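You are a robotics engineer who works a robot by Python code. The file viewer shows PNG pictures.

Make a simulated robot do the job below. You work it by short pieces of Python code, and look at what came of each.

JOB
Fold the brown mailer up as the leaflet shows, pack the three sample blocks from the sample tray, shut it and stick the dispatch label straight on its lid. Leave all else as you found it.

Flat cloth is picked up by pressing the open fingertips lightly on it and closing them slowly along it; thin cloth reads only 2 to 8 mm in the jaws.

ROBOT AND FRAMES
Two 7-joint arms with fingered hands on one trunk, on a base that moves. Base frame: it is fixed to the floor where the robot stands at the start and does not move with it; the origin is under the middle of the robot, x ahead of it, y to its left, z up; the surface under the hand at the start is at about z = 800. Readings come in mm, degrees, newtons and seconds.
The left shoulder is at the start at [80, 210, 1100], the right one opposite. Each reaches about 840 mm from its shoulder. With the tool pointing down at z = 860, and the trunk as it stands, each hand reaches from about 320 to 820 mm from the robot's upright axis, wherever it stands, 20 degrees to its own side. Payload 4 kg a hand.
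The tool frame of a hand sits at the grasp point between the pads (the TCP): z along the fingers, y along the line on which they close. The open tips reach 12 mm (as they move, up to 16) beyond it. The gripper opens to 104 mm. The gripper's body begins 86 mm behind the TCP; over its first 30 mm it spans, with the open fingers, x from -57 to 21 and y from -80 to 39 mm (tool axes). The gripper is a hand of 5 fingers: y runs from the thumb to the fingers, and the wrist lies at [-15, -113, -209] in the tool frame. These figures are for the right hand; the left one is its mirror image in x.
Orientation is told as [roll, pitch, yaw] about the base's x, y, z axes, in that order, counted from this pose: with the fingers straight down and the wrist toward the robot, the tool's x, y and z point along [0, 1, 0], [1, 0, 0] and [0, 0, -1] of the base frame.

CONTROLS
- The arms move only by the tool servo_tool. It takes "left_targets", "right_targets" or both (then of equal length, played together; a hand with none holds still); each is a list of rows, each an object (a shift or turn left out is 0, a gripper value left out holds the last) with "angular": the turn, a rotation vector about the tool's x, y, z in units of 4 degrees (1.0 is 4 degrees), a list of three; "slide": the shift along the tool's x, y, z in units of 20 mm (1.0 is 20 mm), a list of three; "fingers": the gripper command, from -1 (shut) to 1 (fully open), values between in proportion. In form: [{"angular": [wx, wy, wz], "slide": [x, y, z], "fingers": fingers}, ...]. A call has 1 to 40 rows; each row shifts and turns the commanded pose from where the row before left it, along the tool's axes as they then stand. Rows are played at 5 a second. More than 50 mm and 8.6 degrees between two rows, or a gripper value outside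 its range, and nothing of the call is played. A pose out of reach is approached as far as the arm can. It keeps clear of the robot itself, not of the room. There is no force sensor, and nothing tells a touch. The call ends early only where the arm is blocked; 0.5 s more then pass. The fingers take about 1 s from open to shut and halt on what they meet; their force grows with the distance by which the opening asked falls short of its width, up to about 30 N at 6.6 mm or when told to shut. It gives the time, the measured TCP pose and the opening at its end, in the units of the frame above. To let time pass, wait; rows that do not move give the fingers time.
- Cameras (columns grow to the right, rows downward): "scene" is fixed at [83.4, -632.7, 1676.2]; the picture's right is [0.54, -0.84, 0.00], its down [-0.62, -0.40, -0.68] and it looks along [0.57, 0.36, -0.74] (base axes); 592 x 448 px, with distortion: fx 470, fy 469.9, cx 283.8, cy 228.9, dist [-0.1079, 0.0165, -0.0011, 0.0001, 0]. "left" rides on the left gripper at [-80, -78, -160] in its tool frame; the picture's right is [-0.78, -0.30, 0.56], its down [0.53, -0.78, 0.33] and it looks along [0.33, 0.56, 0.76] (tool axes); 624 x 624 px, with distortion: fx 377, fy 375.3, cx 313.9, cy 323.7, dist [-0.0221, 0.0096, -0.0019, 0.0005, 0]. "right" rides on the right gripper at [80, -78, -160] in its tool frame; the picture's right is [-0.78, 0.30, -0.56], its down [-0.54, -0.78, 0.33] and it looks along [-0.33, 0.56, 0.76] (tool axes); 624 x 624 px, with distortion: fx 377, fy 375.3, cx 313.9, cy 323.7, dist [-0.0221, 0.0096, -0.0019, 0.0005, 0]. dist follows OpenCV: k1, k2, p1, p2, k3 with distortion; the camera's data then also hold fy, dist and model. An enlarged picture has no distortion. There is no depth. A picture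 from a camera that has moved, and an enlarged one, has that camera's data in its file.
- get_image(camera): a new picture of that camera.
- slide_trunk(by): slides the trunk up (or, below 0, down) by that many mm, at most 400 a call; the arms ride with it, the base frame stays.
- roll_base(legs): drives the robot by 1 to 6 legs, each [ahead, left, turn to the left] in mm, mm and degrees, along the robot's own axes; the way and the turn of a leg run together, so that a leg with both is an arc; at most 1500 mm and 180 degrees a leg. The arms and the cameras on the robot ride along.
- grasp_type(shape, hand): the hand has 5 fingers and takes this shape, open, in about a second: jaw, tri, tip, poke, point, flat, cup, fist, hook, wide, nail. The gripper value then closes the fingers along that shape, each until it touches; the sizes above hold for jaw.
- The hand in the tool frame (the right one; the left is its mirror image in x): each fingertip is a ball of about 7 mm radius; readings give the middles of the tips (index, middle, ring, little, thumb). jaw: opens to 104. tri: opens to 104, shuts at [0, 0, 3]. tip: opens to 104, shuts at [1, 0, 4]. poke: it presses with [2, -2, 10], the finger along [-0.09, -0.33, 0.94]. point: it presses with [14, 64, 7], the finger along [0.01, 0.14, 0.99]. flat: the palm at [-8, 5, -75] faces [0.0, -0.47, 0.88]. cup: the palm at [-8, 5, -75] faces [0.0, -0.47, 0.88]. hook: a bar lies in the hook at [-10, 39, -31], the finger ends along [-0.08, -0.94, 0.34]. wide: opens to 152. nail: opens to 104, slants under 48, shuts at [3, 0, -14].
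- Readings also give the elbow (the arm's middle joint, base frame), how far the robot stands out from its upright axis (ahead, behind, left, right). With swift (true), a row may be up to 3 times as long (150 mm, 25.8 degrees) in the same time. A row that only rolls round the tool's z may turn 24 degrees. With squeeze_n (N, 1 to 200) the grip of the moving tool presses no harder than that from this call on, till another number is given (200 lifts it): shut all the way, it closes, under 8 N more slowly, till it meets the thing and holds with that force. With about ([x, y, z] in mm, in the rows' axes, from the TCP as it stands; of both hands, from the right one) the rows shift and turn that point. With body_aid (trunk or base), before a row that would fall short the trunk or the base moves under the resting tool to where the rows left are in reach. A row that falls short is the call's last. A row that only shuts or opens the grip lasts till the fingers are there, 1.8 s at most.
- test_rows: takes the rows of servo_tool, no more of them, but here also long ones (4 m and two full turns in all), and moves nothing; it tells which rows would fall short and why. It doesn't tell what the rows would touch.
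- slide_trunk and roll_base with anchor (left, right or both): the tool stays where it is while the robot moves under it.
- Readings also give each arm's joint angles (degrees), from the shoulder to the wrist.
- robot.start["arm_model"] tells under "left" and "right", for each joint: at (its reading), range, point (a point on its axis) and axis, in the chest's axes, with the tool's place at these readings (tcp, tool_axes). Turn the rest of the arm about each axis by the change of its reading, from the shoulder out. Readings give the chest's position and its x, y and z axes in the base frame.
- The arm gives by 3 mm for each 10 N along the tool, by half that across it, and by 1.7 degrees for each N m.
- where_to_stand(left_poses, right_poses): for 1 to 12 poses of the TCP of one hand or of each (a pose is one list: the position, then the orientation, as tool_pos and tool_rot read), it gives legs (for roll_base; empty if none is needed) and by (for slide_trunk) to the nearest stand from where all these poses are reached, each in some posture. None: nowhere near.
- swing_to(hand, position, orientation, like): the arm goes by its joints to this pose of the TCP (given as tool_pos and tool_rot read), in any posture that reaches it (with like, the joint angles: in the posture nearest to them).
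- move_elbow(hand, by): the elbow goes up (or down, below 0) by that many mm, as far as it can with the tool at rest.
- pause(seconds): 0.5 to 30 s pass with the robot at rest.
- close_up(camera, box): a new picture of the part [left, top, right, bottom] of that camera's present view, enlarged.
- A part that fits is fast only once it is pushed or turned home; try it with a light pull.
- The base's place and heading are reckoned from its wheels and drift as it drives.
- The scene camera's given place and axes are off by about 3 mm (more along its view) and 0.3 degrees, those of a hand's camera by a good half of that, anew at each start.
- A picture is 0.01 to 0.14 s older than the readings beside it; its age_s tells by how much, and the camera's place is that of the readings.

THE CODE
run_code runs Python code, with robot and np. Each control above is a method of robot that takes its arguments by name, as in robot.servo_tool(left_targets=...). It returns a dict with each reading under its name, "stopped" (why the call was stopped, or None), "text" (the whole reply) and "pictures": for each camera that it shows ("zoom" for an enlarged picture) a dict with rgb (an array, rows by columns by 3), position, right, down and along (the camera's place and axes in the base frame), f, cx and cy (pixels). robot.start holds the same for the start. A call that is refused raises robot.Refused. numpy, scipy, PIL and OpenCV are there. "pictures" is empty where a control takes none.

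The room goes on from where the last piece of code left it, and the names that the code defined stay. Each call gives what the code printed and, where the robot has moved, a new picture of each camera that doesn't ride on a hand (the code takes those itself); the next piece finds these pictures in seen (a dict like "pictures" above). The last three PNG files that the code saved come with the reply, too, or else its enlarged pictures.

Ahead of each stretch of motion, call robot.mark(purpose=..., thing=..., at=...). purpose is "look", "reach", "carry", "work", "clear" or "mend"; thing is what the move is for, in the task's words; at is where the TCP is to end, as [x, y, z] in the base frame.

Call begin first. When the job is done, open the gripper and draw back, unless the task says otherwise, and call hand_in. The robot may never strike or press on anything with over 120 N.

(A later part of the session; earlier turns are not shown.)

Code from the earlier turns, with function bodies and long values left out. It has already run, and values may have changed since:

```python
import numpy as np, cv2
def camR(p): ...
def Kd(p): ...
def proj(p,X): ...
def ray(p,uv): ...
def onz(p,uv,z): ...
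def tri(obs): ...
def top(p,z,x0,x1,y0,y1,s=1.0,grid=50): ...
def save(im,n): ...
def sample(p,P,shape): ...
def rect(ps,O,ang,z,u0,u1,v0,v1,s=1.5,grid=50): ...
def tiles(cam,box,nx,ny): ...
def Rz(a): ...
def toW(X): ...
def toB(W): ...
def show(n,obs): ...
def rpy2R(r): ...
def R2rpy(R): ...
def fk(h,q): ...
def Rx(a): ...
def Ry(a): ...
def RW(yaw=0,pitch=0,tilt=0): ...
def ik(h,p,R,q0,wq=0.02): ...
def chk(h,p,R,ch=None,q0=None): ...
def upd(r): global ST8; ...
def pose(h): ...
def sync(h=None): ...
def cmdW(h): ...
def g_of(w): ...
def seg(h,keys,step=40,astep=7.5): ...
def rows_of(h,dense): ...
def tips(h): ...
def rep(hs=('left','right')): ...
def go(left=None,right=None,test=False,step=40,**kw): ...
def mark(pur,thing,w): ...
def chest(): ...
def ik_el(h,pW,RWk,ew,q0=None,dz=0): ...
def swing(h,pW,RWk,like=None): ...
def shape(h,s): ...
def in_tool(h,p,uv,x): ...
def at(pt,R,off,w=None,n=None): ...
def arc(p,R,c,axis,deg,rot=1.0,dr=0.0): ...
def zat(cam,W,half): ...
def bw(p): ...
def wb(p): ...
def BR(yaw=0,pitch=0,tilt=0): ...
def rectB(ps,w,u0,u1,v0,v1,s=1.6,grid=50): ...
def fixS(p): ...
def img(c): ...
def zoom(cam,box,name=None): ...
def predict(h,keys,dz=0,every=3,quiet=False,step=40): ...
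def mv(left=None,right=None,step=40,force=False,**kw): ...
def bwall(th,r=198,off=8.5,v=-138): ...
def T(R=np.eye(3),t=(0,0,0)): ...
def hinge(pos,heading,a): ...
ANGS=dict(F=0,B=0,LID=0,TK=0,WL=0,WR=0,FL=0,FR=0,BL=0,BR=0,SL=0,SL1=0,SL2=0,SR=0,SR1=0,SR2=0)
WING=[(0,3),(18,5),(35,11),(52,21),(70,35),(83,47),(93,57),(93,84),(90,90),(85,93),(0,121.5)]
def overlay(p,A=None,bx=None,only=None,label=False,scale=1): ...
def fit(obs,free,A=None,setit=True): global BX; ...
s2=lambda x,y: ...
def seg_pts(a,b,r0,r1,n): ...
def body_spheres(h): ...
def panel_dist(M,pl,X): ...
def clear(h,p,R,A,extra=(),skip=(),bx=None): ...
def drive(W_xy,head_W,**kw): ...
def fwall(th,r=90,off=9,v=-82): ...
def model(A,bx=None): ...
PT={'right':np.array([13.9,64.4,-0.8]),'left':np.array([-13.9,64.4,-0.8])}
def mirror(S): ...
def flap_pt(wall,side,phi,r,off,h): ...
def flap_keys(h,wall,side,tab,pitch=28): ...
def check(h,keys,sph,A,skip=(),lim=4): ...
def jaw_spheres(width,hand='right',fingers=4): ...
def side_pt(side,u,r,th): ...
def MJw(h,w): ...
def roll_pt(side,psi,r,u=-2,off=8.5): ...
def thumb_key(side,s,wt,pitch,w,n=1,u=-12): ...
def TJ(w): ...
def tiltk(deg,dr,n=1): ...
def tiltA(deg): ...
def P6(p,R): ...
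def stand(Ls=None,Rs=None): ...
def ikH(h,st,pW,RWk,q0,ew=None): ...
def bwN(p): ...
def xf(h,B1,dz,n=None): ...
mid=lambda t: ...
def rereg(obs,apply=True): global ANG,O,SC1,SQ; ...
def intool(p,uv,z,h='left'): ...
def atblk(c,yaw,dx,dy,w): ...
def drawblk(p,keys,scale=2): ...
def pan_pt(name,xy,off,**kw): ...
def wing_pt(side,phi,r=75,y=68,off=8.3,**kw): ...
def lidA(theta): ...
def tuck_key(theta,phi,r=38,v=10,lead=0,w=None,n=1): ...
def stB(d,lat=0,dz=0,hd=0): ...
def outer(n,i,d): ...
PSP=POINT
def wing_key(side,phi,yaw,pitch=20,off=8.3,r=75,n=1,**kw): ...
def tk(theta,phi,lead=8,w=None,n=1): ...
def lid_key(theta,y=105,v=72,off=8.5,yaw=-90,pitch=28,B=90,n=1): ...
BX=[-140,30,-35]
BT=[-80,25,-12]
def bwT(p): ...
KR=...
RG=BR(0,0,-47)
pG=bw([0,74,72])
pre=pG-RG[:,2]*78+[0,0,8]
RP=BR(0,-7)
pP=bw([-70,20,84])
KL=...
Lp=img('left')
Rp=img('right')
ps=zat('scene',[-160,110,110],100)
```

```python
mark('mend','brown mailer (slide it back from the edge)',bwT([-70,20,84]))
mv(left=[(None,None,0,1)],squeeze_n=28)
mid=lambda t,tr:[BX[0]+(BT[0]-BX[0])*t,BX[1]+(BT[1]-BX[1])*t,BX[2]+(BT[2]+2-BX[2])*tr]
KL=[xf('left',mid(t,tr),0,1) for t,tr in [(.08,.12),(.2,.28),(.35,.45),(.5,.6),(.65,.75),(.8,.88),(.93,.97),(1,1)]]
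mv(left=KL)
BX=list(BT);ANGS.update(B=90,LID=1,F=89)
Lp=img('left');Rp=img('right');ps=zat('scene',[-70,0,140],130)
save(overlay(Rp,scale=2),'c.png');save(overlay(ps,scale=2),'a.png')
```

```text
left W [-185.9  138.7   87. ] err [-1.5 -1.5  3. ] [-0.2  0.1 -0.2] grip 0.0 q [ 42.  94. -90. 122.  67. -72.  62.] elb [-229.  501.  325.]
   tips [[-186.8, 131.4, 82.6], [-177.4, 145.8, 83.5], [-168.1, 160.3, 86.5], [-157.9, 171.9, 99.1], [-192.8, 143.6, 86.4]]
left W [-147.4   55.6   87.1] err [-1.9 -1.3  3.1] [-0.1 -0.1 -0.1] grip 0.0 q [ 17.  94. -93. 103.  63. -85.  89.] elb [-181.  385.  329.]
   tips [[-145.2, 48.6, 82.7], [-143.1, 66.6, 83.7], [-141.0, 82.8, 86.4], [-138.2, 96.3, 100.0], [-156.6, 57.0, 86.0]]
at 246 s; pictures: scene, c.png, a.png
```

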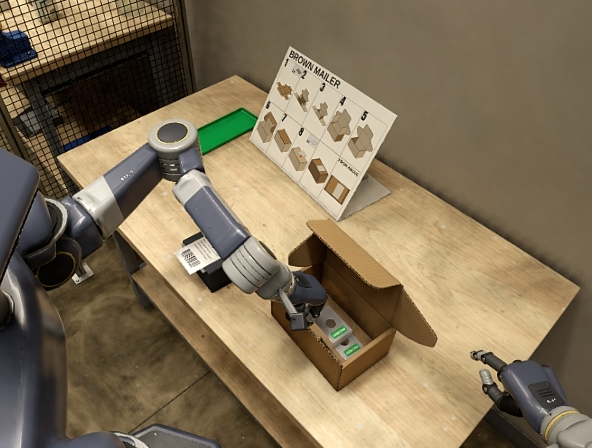

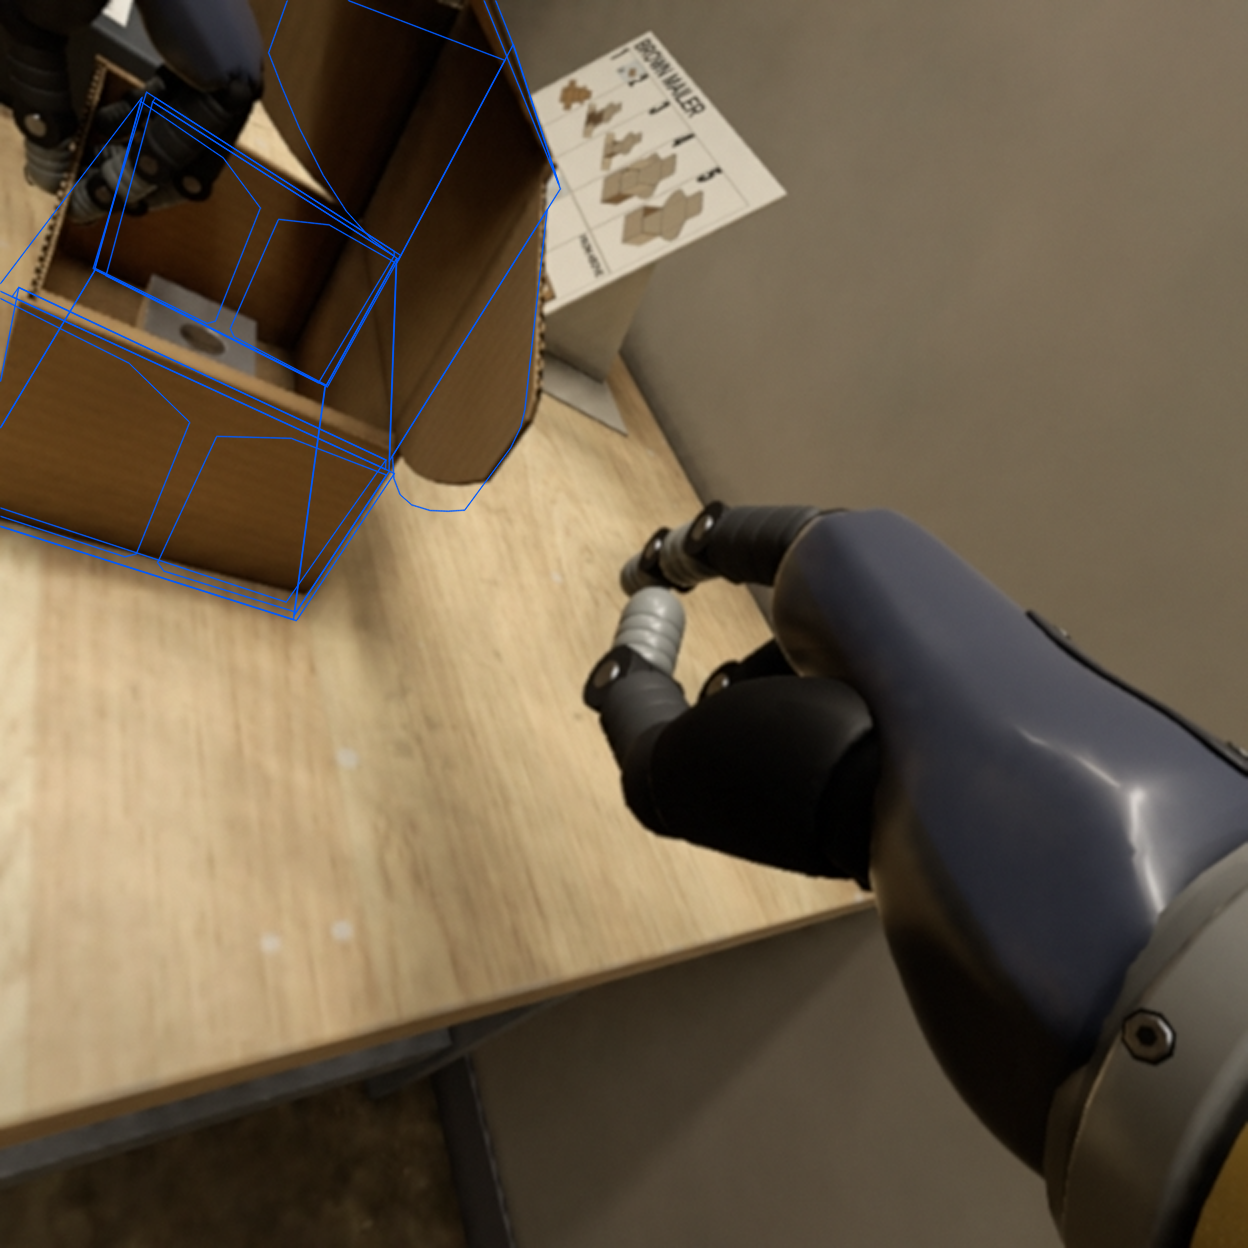

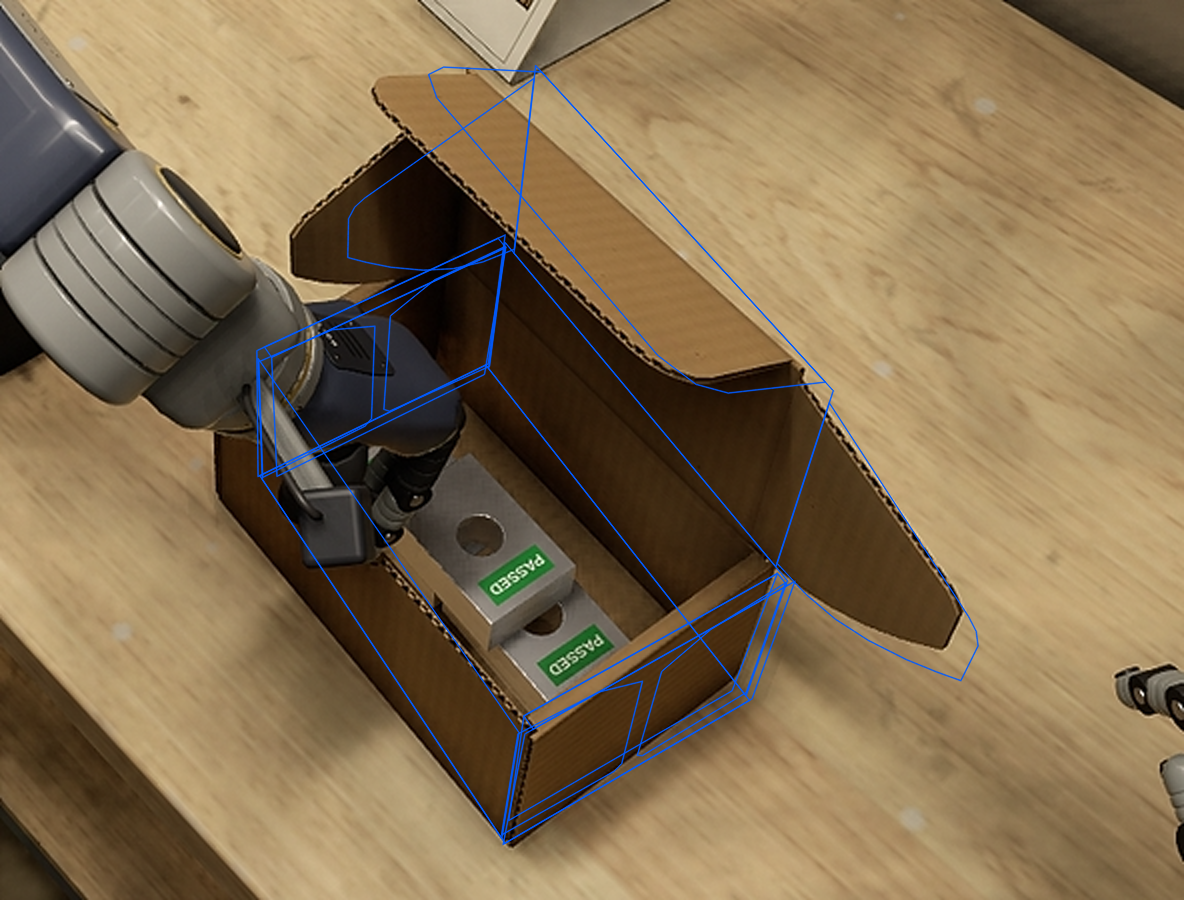

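```python
BX=[-85,30,-4]
obs=[(ps,'base',0,s2(510,844)),(ps,'base',1,s2(733,686)),(ps,'base',3,s2(218,493)),(ps,'F',2,s2(520,735)),(ps,'LID',1,s2(802,370)),(ps,'LID',2,s2(468,71)),(ps,'WR',6,s2(944,648)),(ps,'WL',6,s2(293,274)),(ps,'B',1,s2(776,562)),(Rp,'base',1,s2(305,592)),(Rp,'F',1,s2(100,60)),(Rp,'F',2,s2(33,296)),(Rp,'LID',1,s2(556,165))]
fit(obs,['u','v','th','B','LID','F','WR']);print(180-ANGS['B']-ANGS['LID'])
save(overlay(ps,scale=2),'a.png')
def Ath(th,B): return dict(B=B,LID=180-B-th)
WKR=[(0,70,20,89,90),(14,70,22,88,90),(28,70,25,87,90),(42,70,28,86,90),(56,70,31,86,90),(70,70,34,88,90),(84,70,37,91,90),(98,70,40,96,88),(111,68,42,101,86),(123,66,43,105,85),(135,64,44,108,85)]
KR=[wing_key(-1,phi,yw,pitch=pt,r=78,**Ath(th,B)) for phi,yw,pt,th,B in WKR]
pl,Rl=pose('left');LS=[(pl+Rl@c,r) for c,r in list(body_spheres('left'))+jaw_spheres(10,'left')]
for (phi,yw,pt,th,B),k in zip(WKR,KR):
    RS=[(k[0]+k[1]@c,r) for c,r in list(body_spheres('right'))+list(PSP['right'])]
    print(phi,wb(k[0]+k[1]@PT['right']).round(),clear('right',k[0],k[1],dict(ANGS,WR=phi,**Ath(th,B)),PSP['right'])[:2],'hands',round(min(np.linalg.norm(a-b)-r-s for a,r in LS for b,s in RS)))
k0=wing_key(-1,0,70,off=21,r=78)
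print(predict('right',[k0]+KR,every=2));check('right',[k0],PSP['right'],ANGS,lim=6)
```

```text
{'u': np.float64(-89.2), 'v': np.float64(33.3), 'th': np.float64(-5.4), 'B': np.float64(90.4), 'LID': np.float64(1.6), 'F': np.float64(91.3), 'WR': np.float64(3.1)} res mm [1.  6.4 3.1 6.  1.3 1.5 1.5 2.8 6.1 5.3 7.4 7.9 3.5]
88.03400698877373
0 [  74. -175.  172.] [('WR', (-3, [13.0, 61.0, -21.0])), ('LID', (71, [14.0, 64.0, -1.0]))] hands 186
14 [  53. -175.  171.] [('WR', (0, [13.0, 61.0, -21.0])), ('LID', (71, [14.0, 64.0, -1.0]))] hands 177
28 [  34. -170.  170.] [('WR', (1, [14.0, 64.0, -1.0])), ('LID', (71, [14.0, 64.0, -1.0]))] hands 165
42 [  16. -161.  168.] [('WR', (1, [14.0, 64.0, -1.0])), ('LID', (71, [14.0, 64.0, -1.0]))] hands 151
56 [   2. -147.  167.] [('WR', (1, [14.0, 64.0, -1.0])), ('SR', (66, [14.0, 64.0, -1.0]))] hands 136
70 [  -6. -131.  169.] [('WR', (1, [14.0, 64.0, -1.0])), ('SR', (61, [14.0, 64.0, -1.0]))] hands 118
84 [  -9. -113.  173.] [('WR', (1, [14.0, 64.0, -1.0])), ('SR', (60, [14.0, 64.0, -1.0]))] hands 100
98 [ -1. -94. 179.] [('WR', (1, [14.0, 64.0, -1.0])), ('SR', (67, [14.0, 64.0, -1.0]))] hands 83
111 [ 12. -77. 185.] [('WR', (1, [14.0, 64.0, -1.0])), ('SR', (66, [18.0, 8.0, -40.0]))] hands 72
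123 [ 25. -61. 187.] [('WR', (1, [14.0, 64.0, -1.0])), ('LID', (56, [-44.0, 22.0, -52.0]))] hands 66
135 [ 38. -48. 187.] [('WR', (1, [14.0, 64.0, -1.0])), ('LID', (43, [-44.0, 22.0, -52.0]))] hands 64
1 [ -35. -209.  150.] err 0.0 [ 40.  80. -64.  42. 120. -86. -76.] elb [-387. -321.  250.] wr [ -97. -377.  307.]
3 [ -65. -205.  146.] err 0.0 [ 47.  77. -64.  53. 120. -85. -73.] elb [-420. -336.  230.] wr [-130. -377.  298.]
5 [-100. -185.  137.] err 0.0 [ 55.  69. -64.  65. 121. -82. -71.] elb [-460. -339.  192.] wr [-171. -371.  269.]
7 [-118. -151.  133.] err 0.0 [ 59.  62. -64.  74. 122. -78. -70.] elb [-483. -330.  159.] wr [-195. -348.  243.]
9 [-107. -111.  137.] err 0.0 [ 56.  58. -64.  77. 123. -73. -71.] elb [-477. -316.  140.] wr [-188. -317.  225.]
11 [-80. -78. 143.] err 0.0 [ 52.  56. -64.  79. 121. -63. -68.] elb [-465. -305.  131.] wr [-178. -282.  218.]
12 [-67. -64. 142.] err 0.0 [ 51.  55. -64.  79. 120. -59. -68.] elb [-459. -299.  128.] wr [-173. -266.  213.]
[]
at 246 s; pictures: a.png
```

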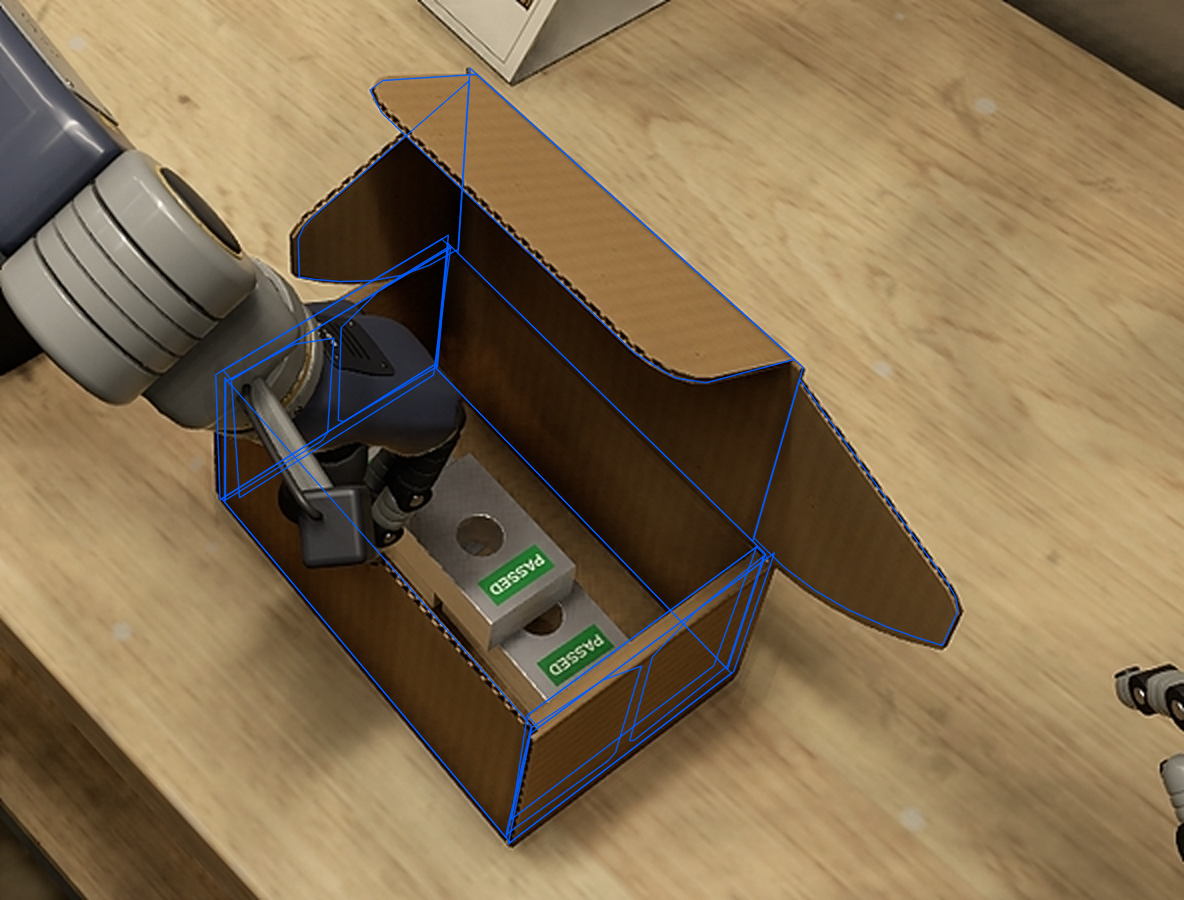

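```python
import inspect
ps=img('scene');pr=img('right');pl=img('left')
save(overlay(ps,scale=2),'a.png');save(overlay(pr,scale=1),'b.png');save(overlay(pl,scale=1),'c.png')
rep()
for k,w in zip(KR,WKR): print(w,k[0].round(),wb(k[0]+k[1]@np.array(PT['right'])).round())
```

```text
left W [-147.4   55.6   87.1] err [-1.9 -1.3  3.1] [-0.1 -0.1 -0.1] grip 0.0 q [ 17.  94. -93. 103.  63. -85.  89.] elb [-181.  385.  329.]
   tips [[-145.2, 48.6, 82.7], [-143.1, 66.6, 83.7], [-141.0, 82.8, 86.4], [-138.2, 96.3, 100.0], [-156.6, 57.0, 86.0]]
right W [ -41.5 -275.7  166.9] err [-0.2  0.3  3.7] [-0.1 -0.4  0.1] grip 96.0 q [ 44.  84. -63.  36. 120. -88. -77.] elb [-401. -336.  266.]
   tips [[-23.3, -218.7, 188.3], [-48.0, -302.9, 219.0], [-36.5, -313.7, 221.6], [-27.7, -322.4, 226.4], [-46.4, -249.1, 202.8]]
(0, 70, 20, 89, 90) [ -46. -208.  149.] [  74. -175.  172.]
(14, 70, 22, 88, 90) [ -65. -205.  146.] [  53. -175.  171.]
(28, 70, 25, 87, 90) [ -84. -197.  142.] [  34. -170.  170.]
(42, 70, 28, 86, 90) [-100. -185.  137.] [  16. -161.  168.]
(56, 70, 31, 86, 90) [-112. -169.  133.] [   2. -147.  167.]
(70, 70, 34, 88, 90) [-118. -151.  133.] [  -6. -131.  169.]
(84, 70, 37, 91, 90) [-118. -131.  134.] [  -9. -113.  173.]
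(98, 70, 40, 96, 88) [-107. -111.  137.] [ -1. -94. 179.]
(111, 68, 42, 101, 86) [-94. -93. 141.] [ 12. -77. 185.]
(123, 66, 43, 105, 85) [-80. -78. 143.] [ 25. -61. 187.]
(135, 64, 44, 108, 85) [-67. -64. 142.] [ 38. -48. 187.]
at 246 s; pictures: a.png, b.png, c.png
```

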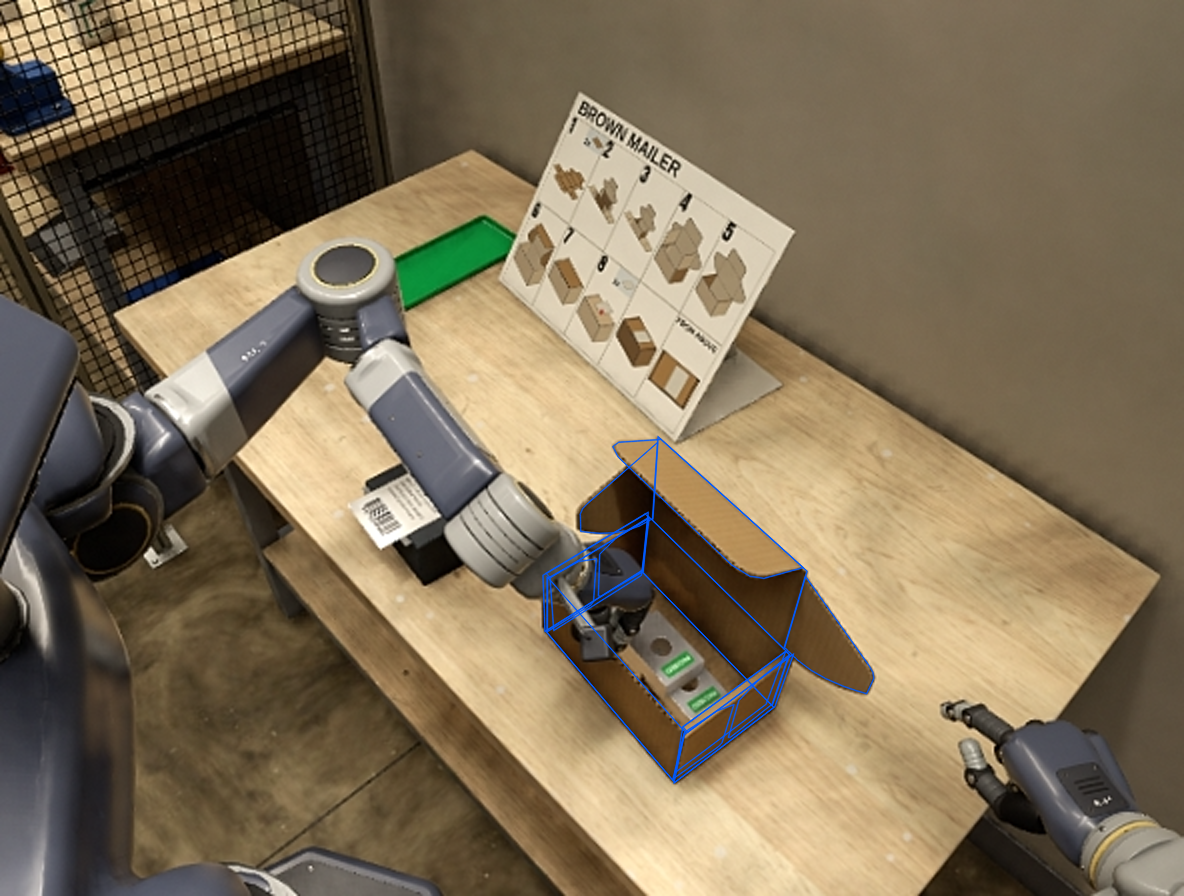

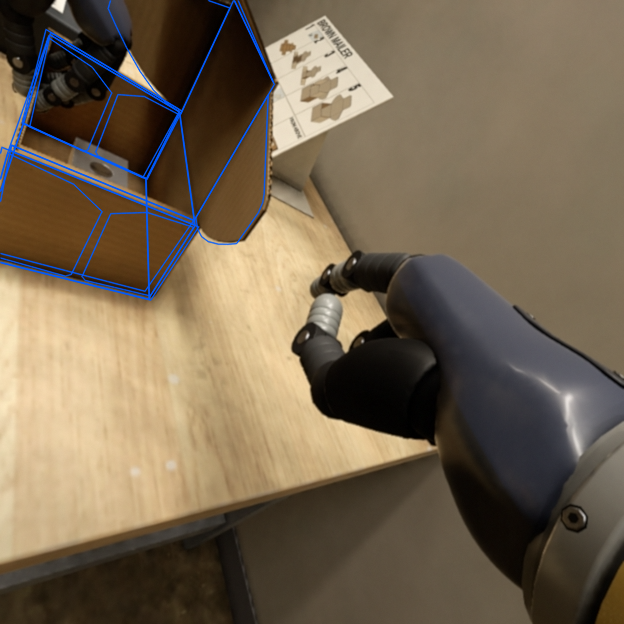

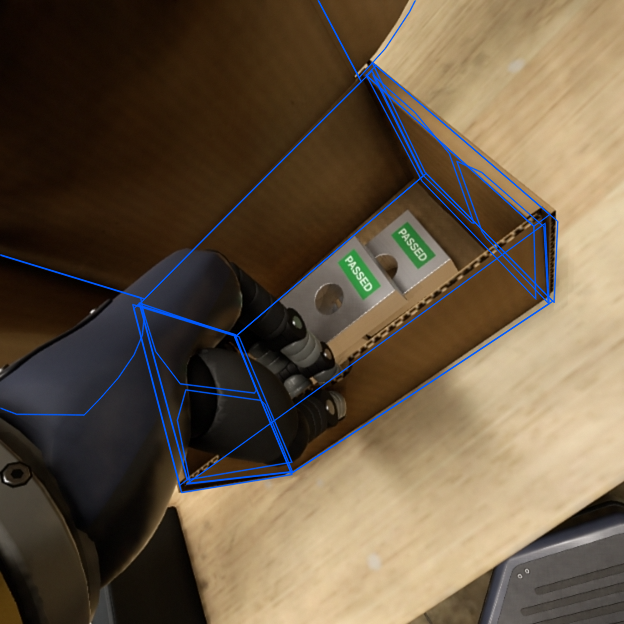

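```python
k0=wing_key(-1,0,70,off=21,r=78)
mark('work','lid wing of the mailer',KR[-1][0])
mv(right=[k0]+KR[:4])
ps=img('scene');pr=img('right');pl=img('left')
A=dict(ANGS,WR=42)
save(overlay(ps,A,scale=2)[350:850,450:1100],'a.png');save(overlay(pr,A,scale=1),'b.png');save(overlay(pl,A,scale=1),'c.png')
```

```text
right W [ -99.7 -185.2  140.7] err [ 0.4 -0.3  3.3] [-0.3 -0.1  0.1] grip 0.0 q [ 55.  70. -63.  66. 121. -82. -70.] elb [-460. -340.  190.]
   tips [[-88.5, -129.6, 167.8], [-105.7, -219.1, 188.8], [-93.1, -228.8, 190.9], [-83.6, -237.0, 195.2], [-109.6, -163.9, 179.0]]
at 248 s; pictures: scene, a.png, b.png, c.png
```

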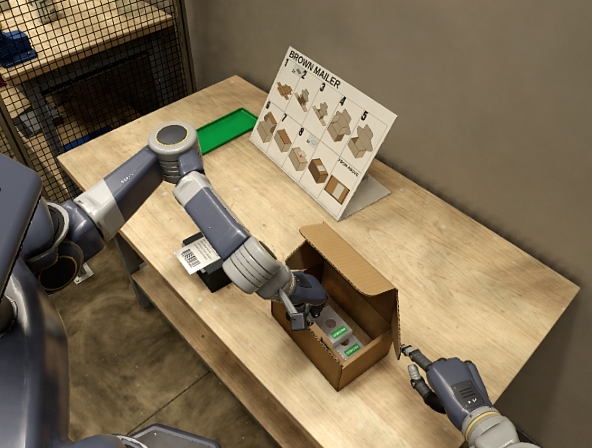

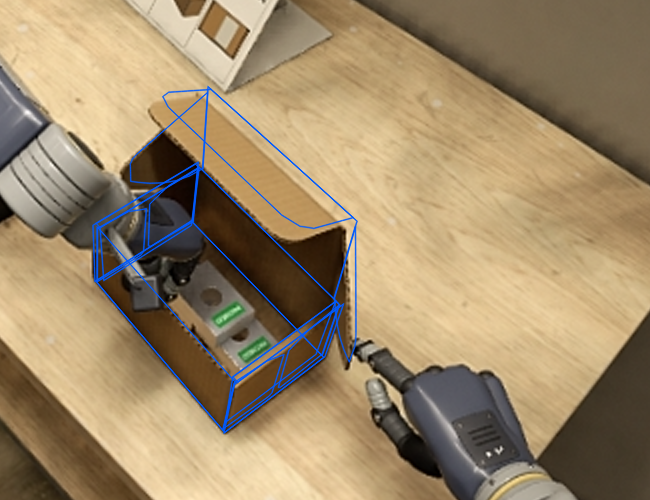

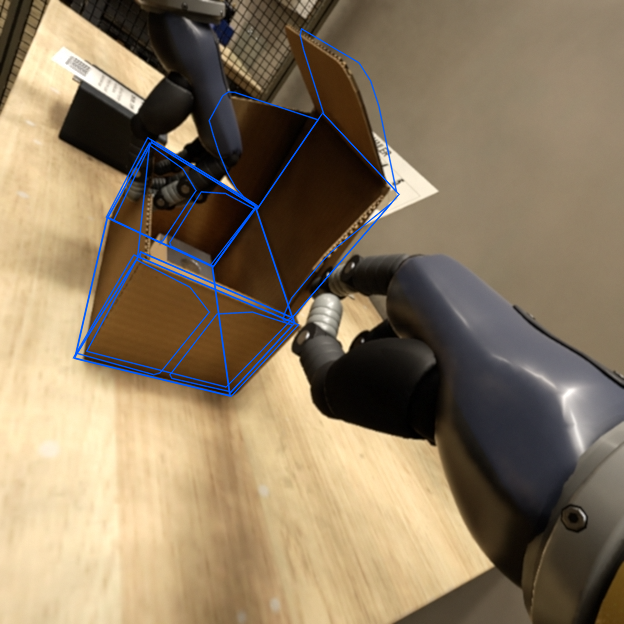

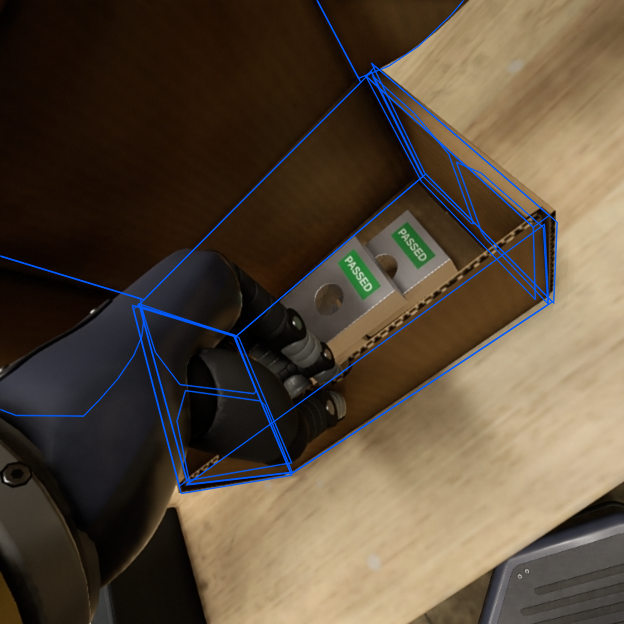

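```python
print(WING)
mv(right=KR[4:9])
ps=img('scene');pr=img('right');pl=img('left')
A=dict(ANGS,WR=111,**Ath(101,86))
save(overlay(ps,A,scale=2)[350:850,450:1100],'a.png');save(overlay(pr,A,scale=1),'b.png');save(overlay(pl,A,scale=1),'c.png')
```

```text
[(0, 3), (18, 5), (35, 11), (52, 21), (70, 35), (83, 47), (93, 57), (93, 84), (90, 90), (85, 93), (0, 121.5)]
right W [-91.3 -91.8 143.4] err [2.3 0.9 2.4] [ 0.1 -0.2  0.2] grip 96.0 q [ 54.  58. -63.  79. 122. -68. -68.] elb [-469. -311.  132.]
   tips [[-82.8, -44.4, 183.9], [-103.4, -135.3, 181.7], [-91.3, -145.7, 182.9], [-82.5, -155.1, 186.3], [-105.1, -79.1, 184.2]]
at 249 s; pictures: scene, a.png, b.png, c.png
```

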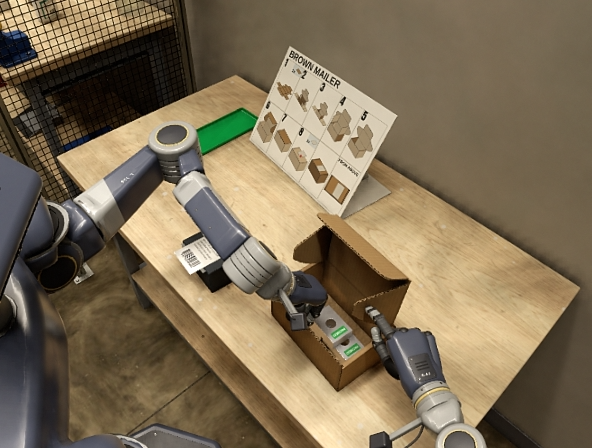

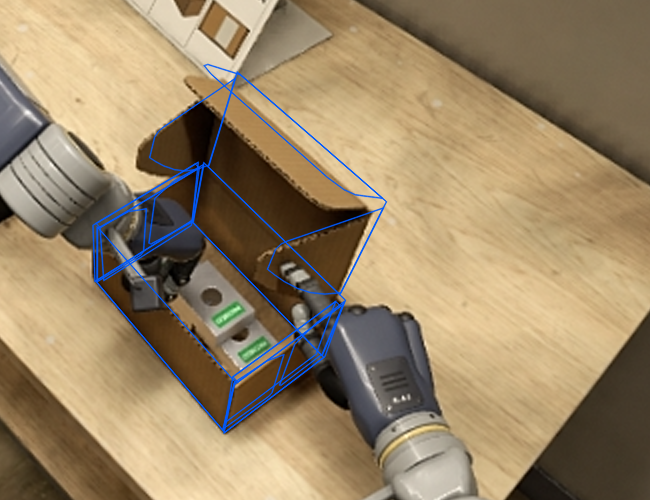

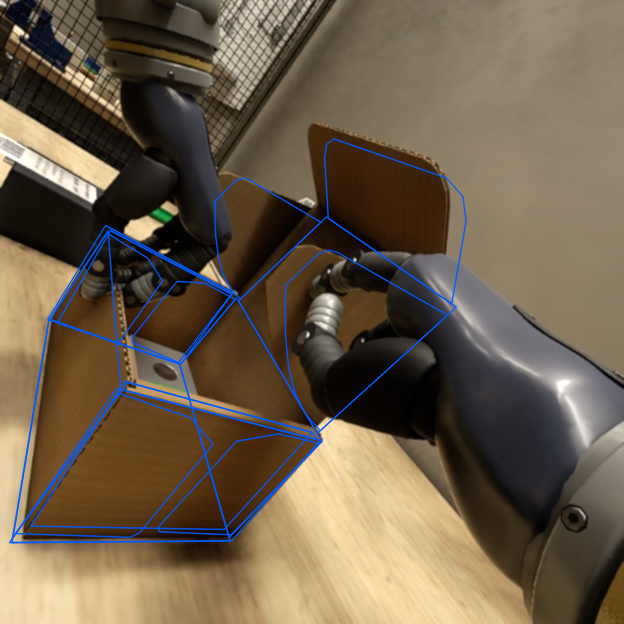

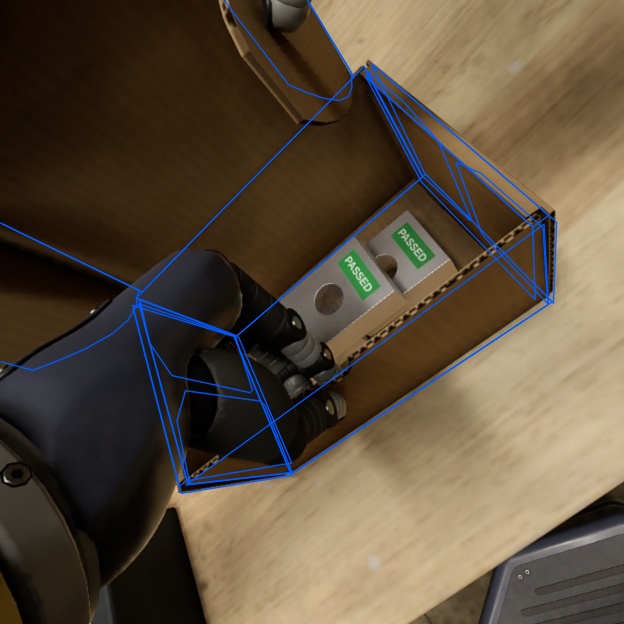

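```python
A=dict(ANGS,WR=111,**Ath(95,88))
obs=[(ps,'LID',1,s2(821,562)),(pl,'WR',6,(298,122)),(pr,'TK',5,(318,124))]
m=model(A)
for n in ('LID','WR','TK'):
    print(n,[ (i,wb(q).round().tolist()) for i,q in enumerate(m[n][1])])
print(proj(pl,toB(m['WR'][1])).round())
print(proj(pr,toB(m['WR'][1])).round())
print(proj(pr,toB(m['TK'][1])).round())
save(overlay(ps,A,scale=3)[525:1275,675:1650],'a.png');save(overlay(pr,A,scale=2)[150:1000,200:1050],'b.png');save(overlay(pl,A,scale=2)[0:500,300:900],'c.png')
```

```text
LID [(0, [70.0, -97.0, 104.0]), (1, [81.0, -97.0, 233.0]), (2, [81.0, 97.0, 233.0]), (3, [70.0, 97.0, 104.0])]
WR [(0, [70.0, -97.0, 107.0]), (1, [54.0, -91.0, 110.0]), (2, [38.0, -84.0, 117.0]), (3, [24.0, -78.0, 129.0]), (4, [8.0, -72.0, 144.0]), (5, [-3.0, -67.0, 157.0]), (6, [-11.0, -64.0, 168.0]), (7, [-9.0, -64.0, 195.0]), (8, [-6.0, -65.0, 201.0]), (9, [-1.0, -67.0, 203.0]), (10, [81.0, -97.0, 225.0])]
TK [(0, [81.0, -92.0, 233.0]), (1, [33.0, -92.0, 268.0]), (2, [22.0, -87.0, 276.0]), (3, [17.0, -72.0, 280.0]), (4, [17.0, 72.0, 280.0]), (5, [22.0, 87.0, 276.0]), (6, [33.0, 92.0, 268.0]), (7, [81.0, 92.0, 233.0])]
[[ 354.   75.]
 [ 357.   93.]
 [ 355.  106.]
 [ 350.  114.]
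 [ 339.  118.]
 [ 327.  118.]
 [ 314.  117.]
 [ 261.   47.]
 [ 246.   21.]
 [ 239.   -0.]
 [ 170. -255.]]
[[316. 429.]
 [299. 414.]
 [286. 394.]
 [277. 369.]
 [270. 337.]
 [266. 310.]
 [264. 287.]
 [295. 252.]
 [306. 248.]
 [315. 249.]
 [438. 303.]]
[[443. 291.]
 [447. 204.]
 [441. 178.]
 [424. 160.]
 [313. 125.]
 [307. 131.]
 [308. 145.]
 [318. 207.]]
at 249 s; pictures: a.png, b.png, c.png
```

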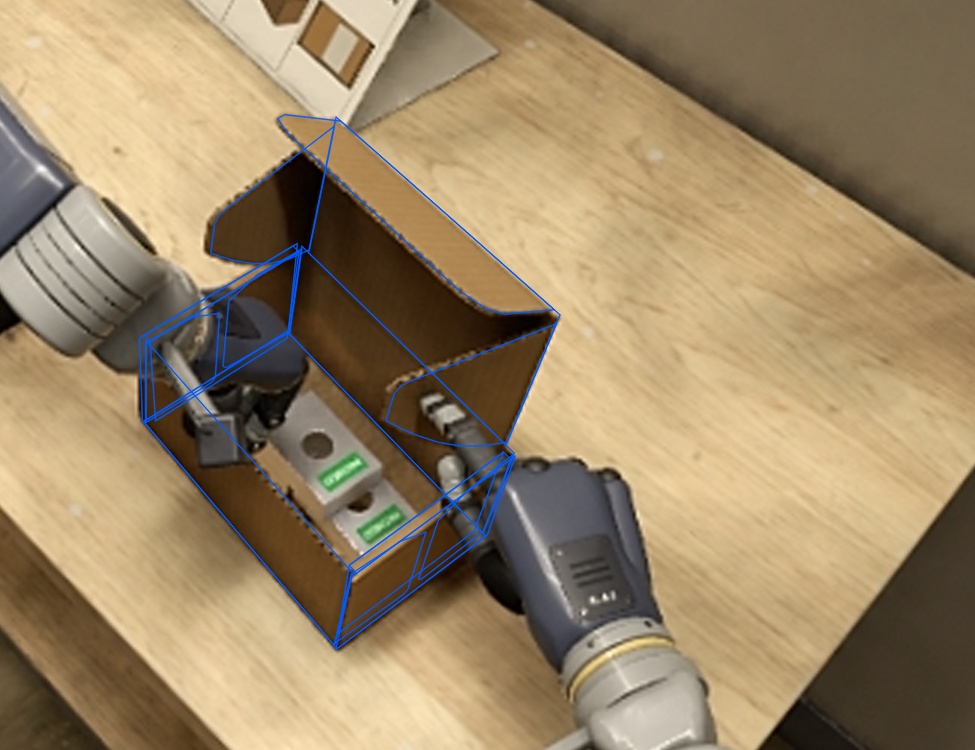

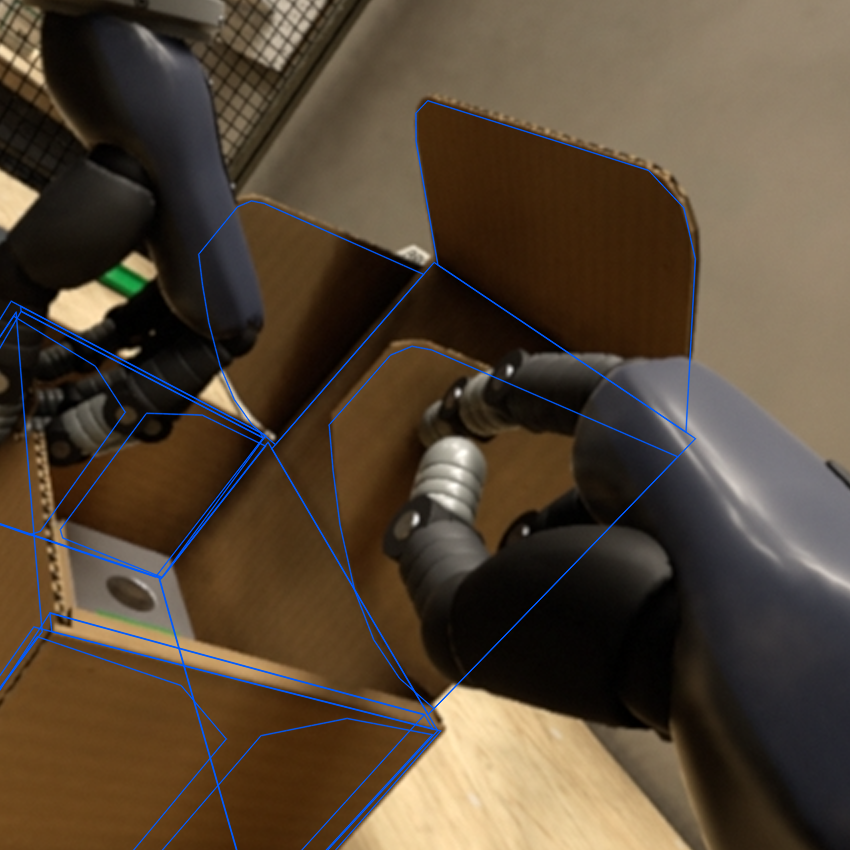

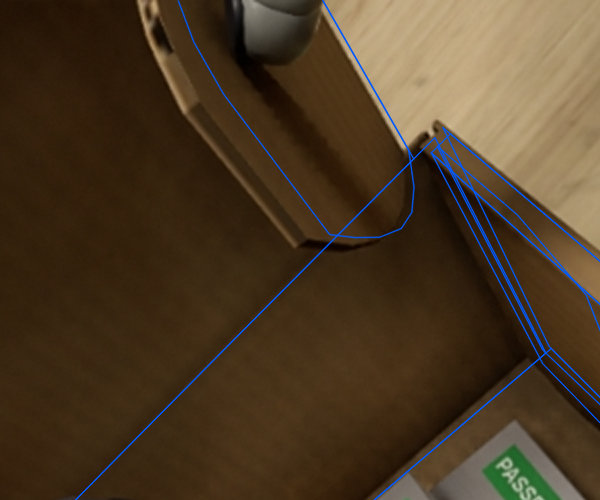

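```python
mv(right=KR[9:])
ps=img('scene');pr=img('right');pl=img('left')
A=dict(ANGS,WR=138,**Ath(104,87))
save(overlay(ps,A,scale=3)[525:1275,675:1650],'a.png');save(overlay(pr,A,scale=2)[150:1000,200:1050],'b.png');save(overlay(pl,A,scale=2)[0:500,300:900],'c.png')
```

```text
right W [-67.9 -63.2 147. ] err [-0.6  0.9  5.5] [ 0.1 -0.4  0.3] grip 96.0 q [ 50.  56. -63.  80. 119. -59. -66.] elb [-457. -298.  124.]
   tips [[-57.0, -17.7, 190.9], [-83.7, -106.8, 183.7], [-72.4, -118.1, 184.8], [-64.3, -128.1, 188.0], [-81.7, -50.7, 188.0]]
at 250 s; pictures: scene, a.png, b.png, c.png
```

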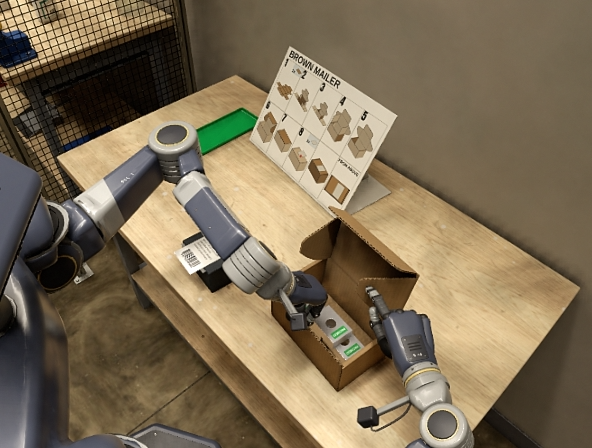

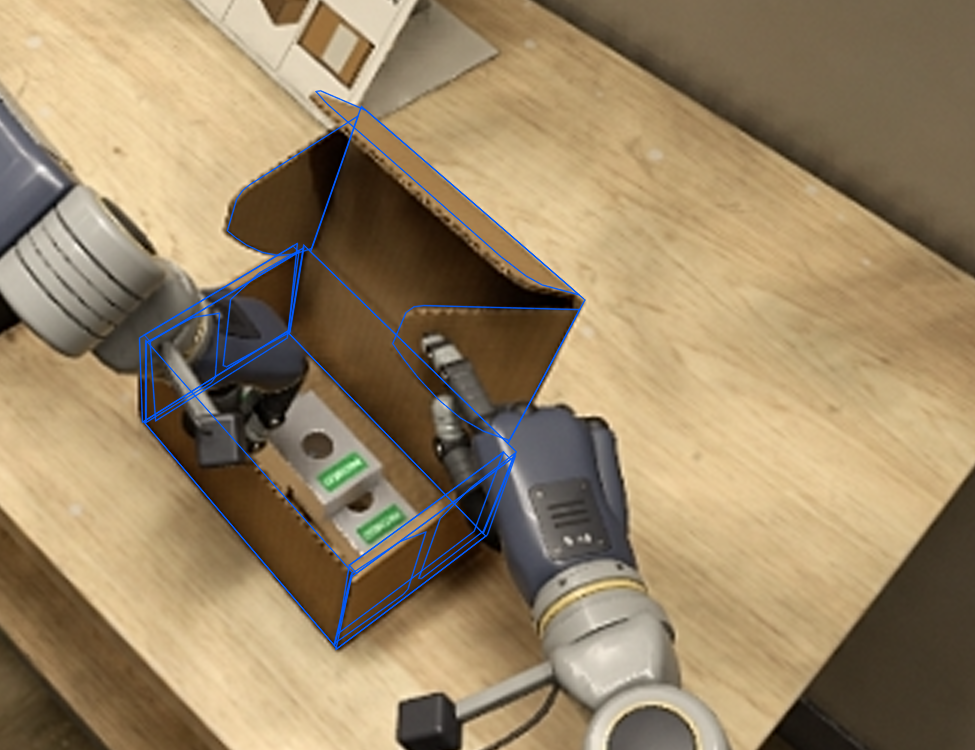

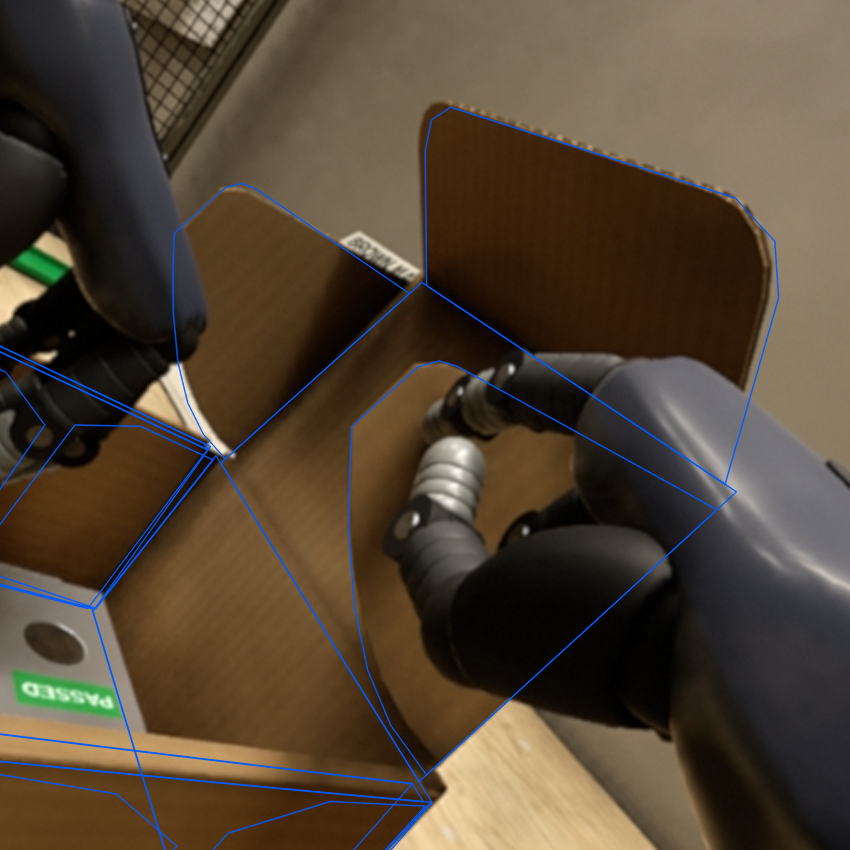

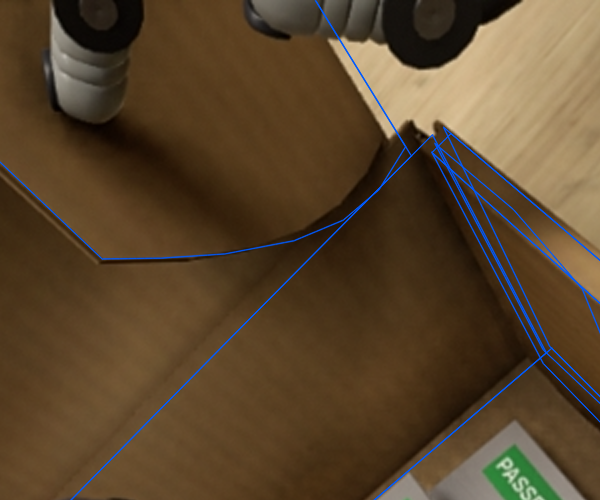

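```python
mark('clear','lid wing of the mailer',KR[5][0])
mv(right=[KR[9],KR[8],KR[7],KR[6],KR[5]])
ps=img('scene');pr=img('right');pl=img('left')
A=dict(ANGS,WR=90)
save(overlay(ps,A,scale=3)[525:1275,675:1650],'a.png');save(overlay(pr,A,scale=2)[150:1000,100:950],'b.png');save(overlay(pl,A,scale=2)[0:500,300:900],'c.png')
```

```text
right W [-118.  -149.7  136.6] err [-0.1  1.1  4.1] [-0.1 -0.1 -0. ] grip 0.0 q [ 59.  63. -64.  75. 122. -77. -69.] elb [-485. -332.  157.]
   tips [[-108.0, -96.3, 171.7], [-126.2, -188.1, 180.8], [-113.7, -197.9, 182.5], [-104.4, -206.6, 186.5], [-129.7, -132.1, 176.3]]
at 252 s; pictures: scene, a.png, b.png, c.png
```

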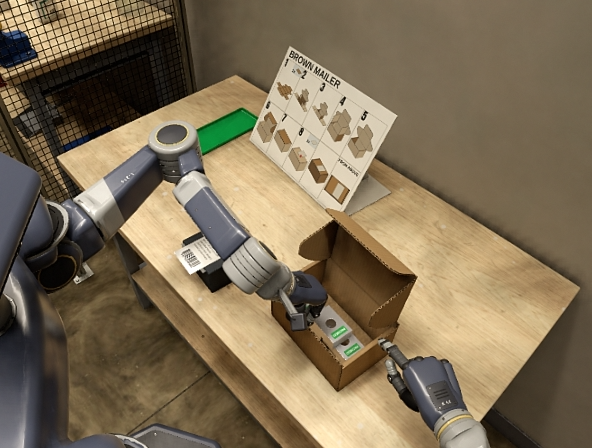

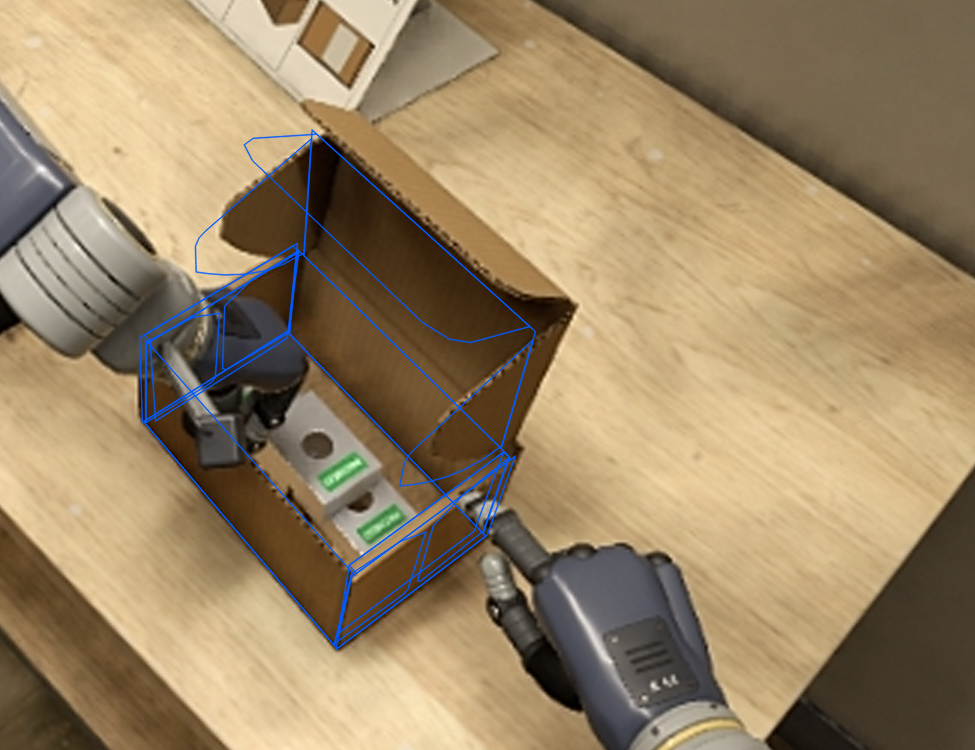

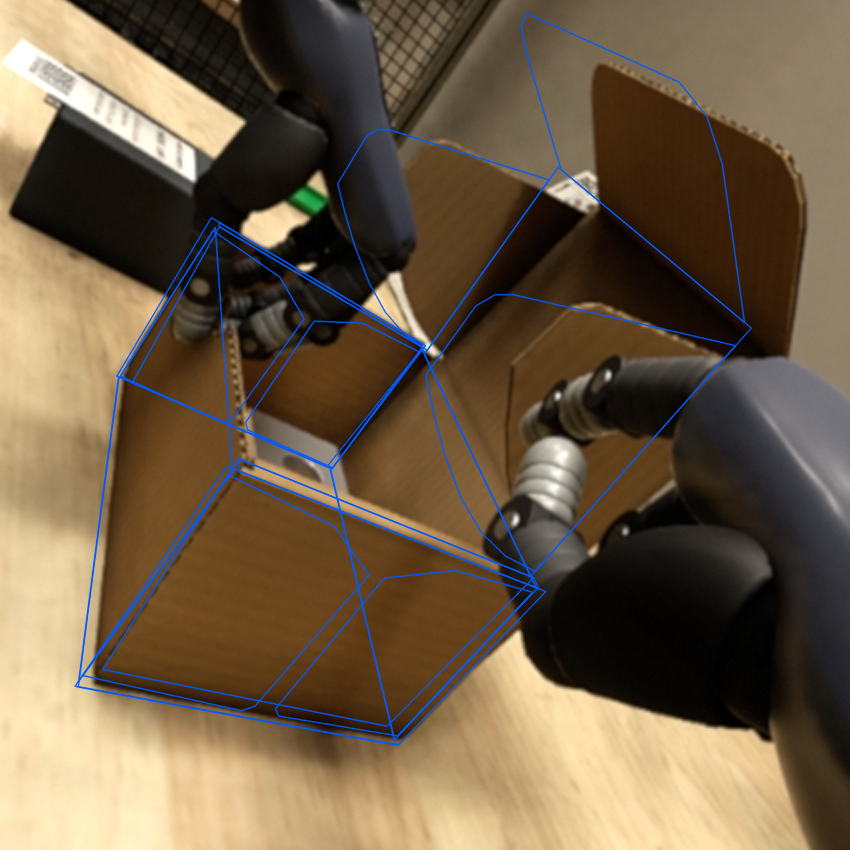

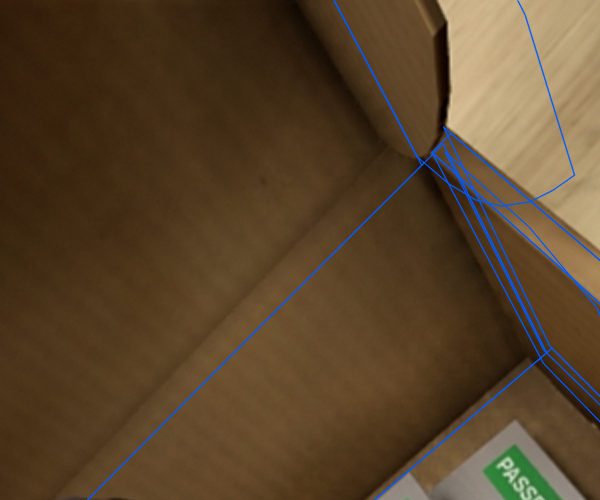

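```python
A=dict(ANGS,WR=92,**Ath(101,84))
z1=zat('scene',bw((40,0,150)),75)
z2=zat('right',bw((40,-20,150)),200)
z3=zat('left',bw((66,-100,104)),110)
save(overlay(z1,A),'a.png');save(overlay(z2,A),'b.png');save(overlay(z3,A),'c.png')
print(z1['rgb'].shape,z2['rgb'].shape)
```

```text
(450, 592, 3) (624, 624, 3)
at 252 s; pictures: a.png, b.png, c.png
```

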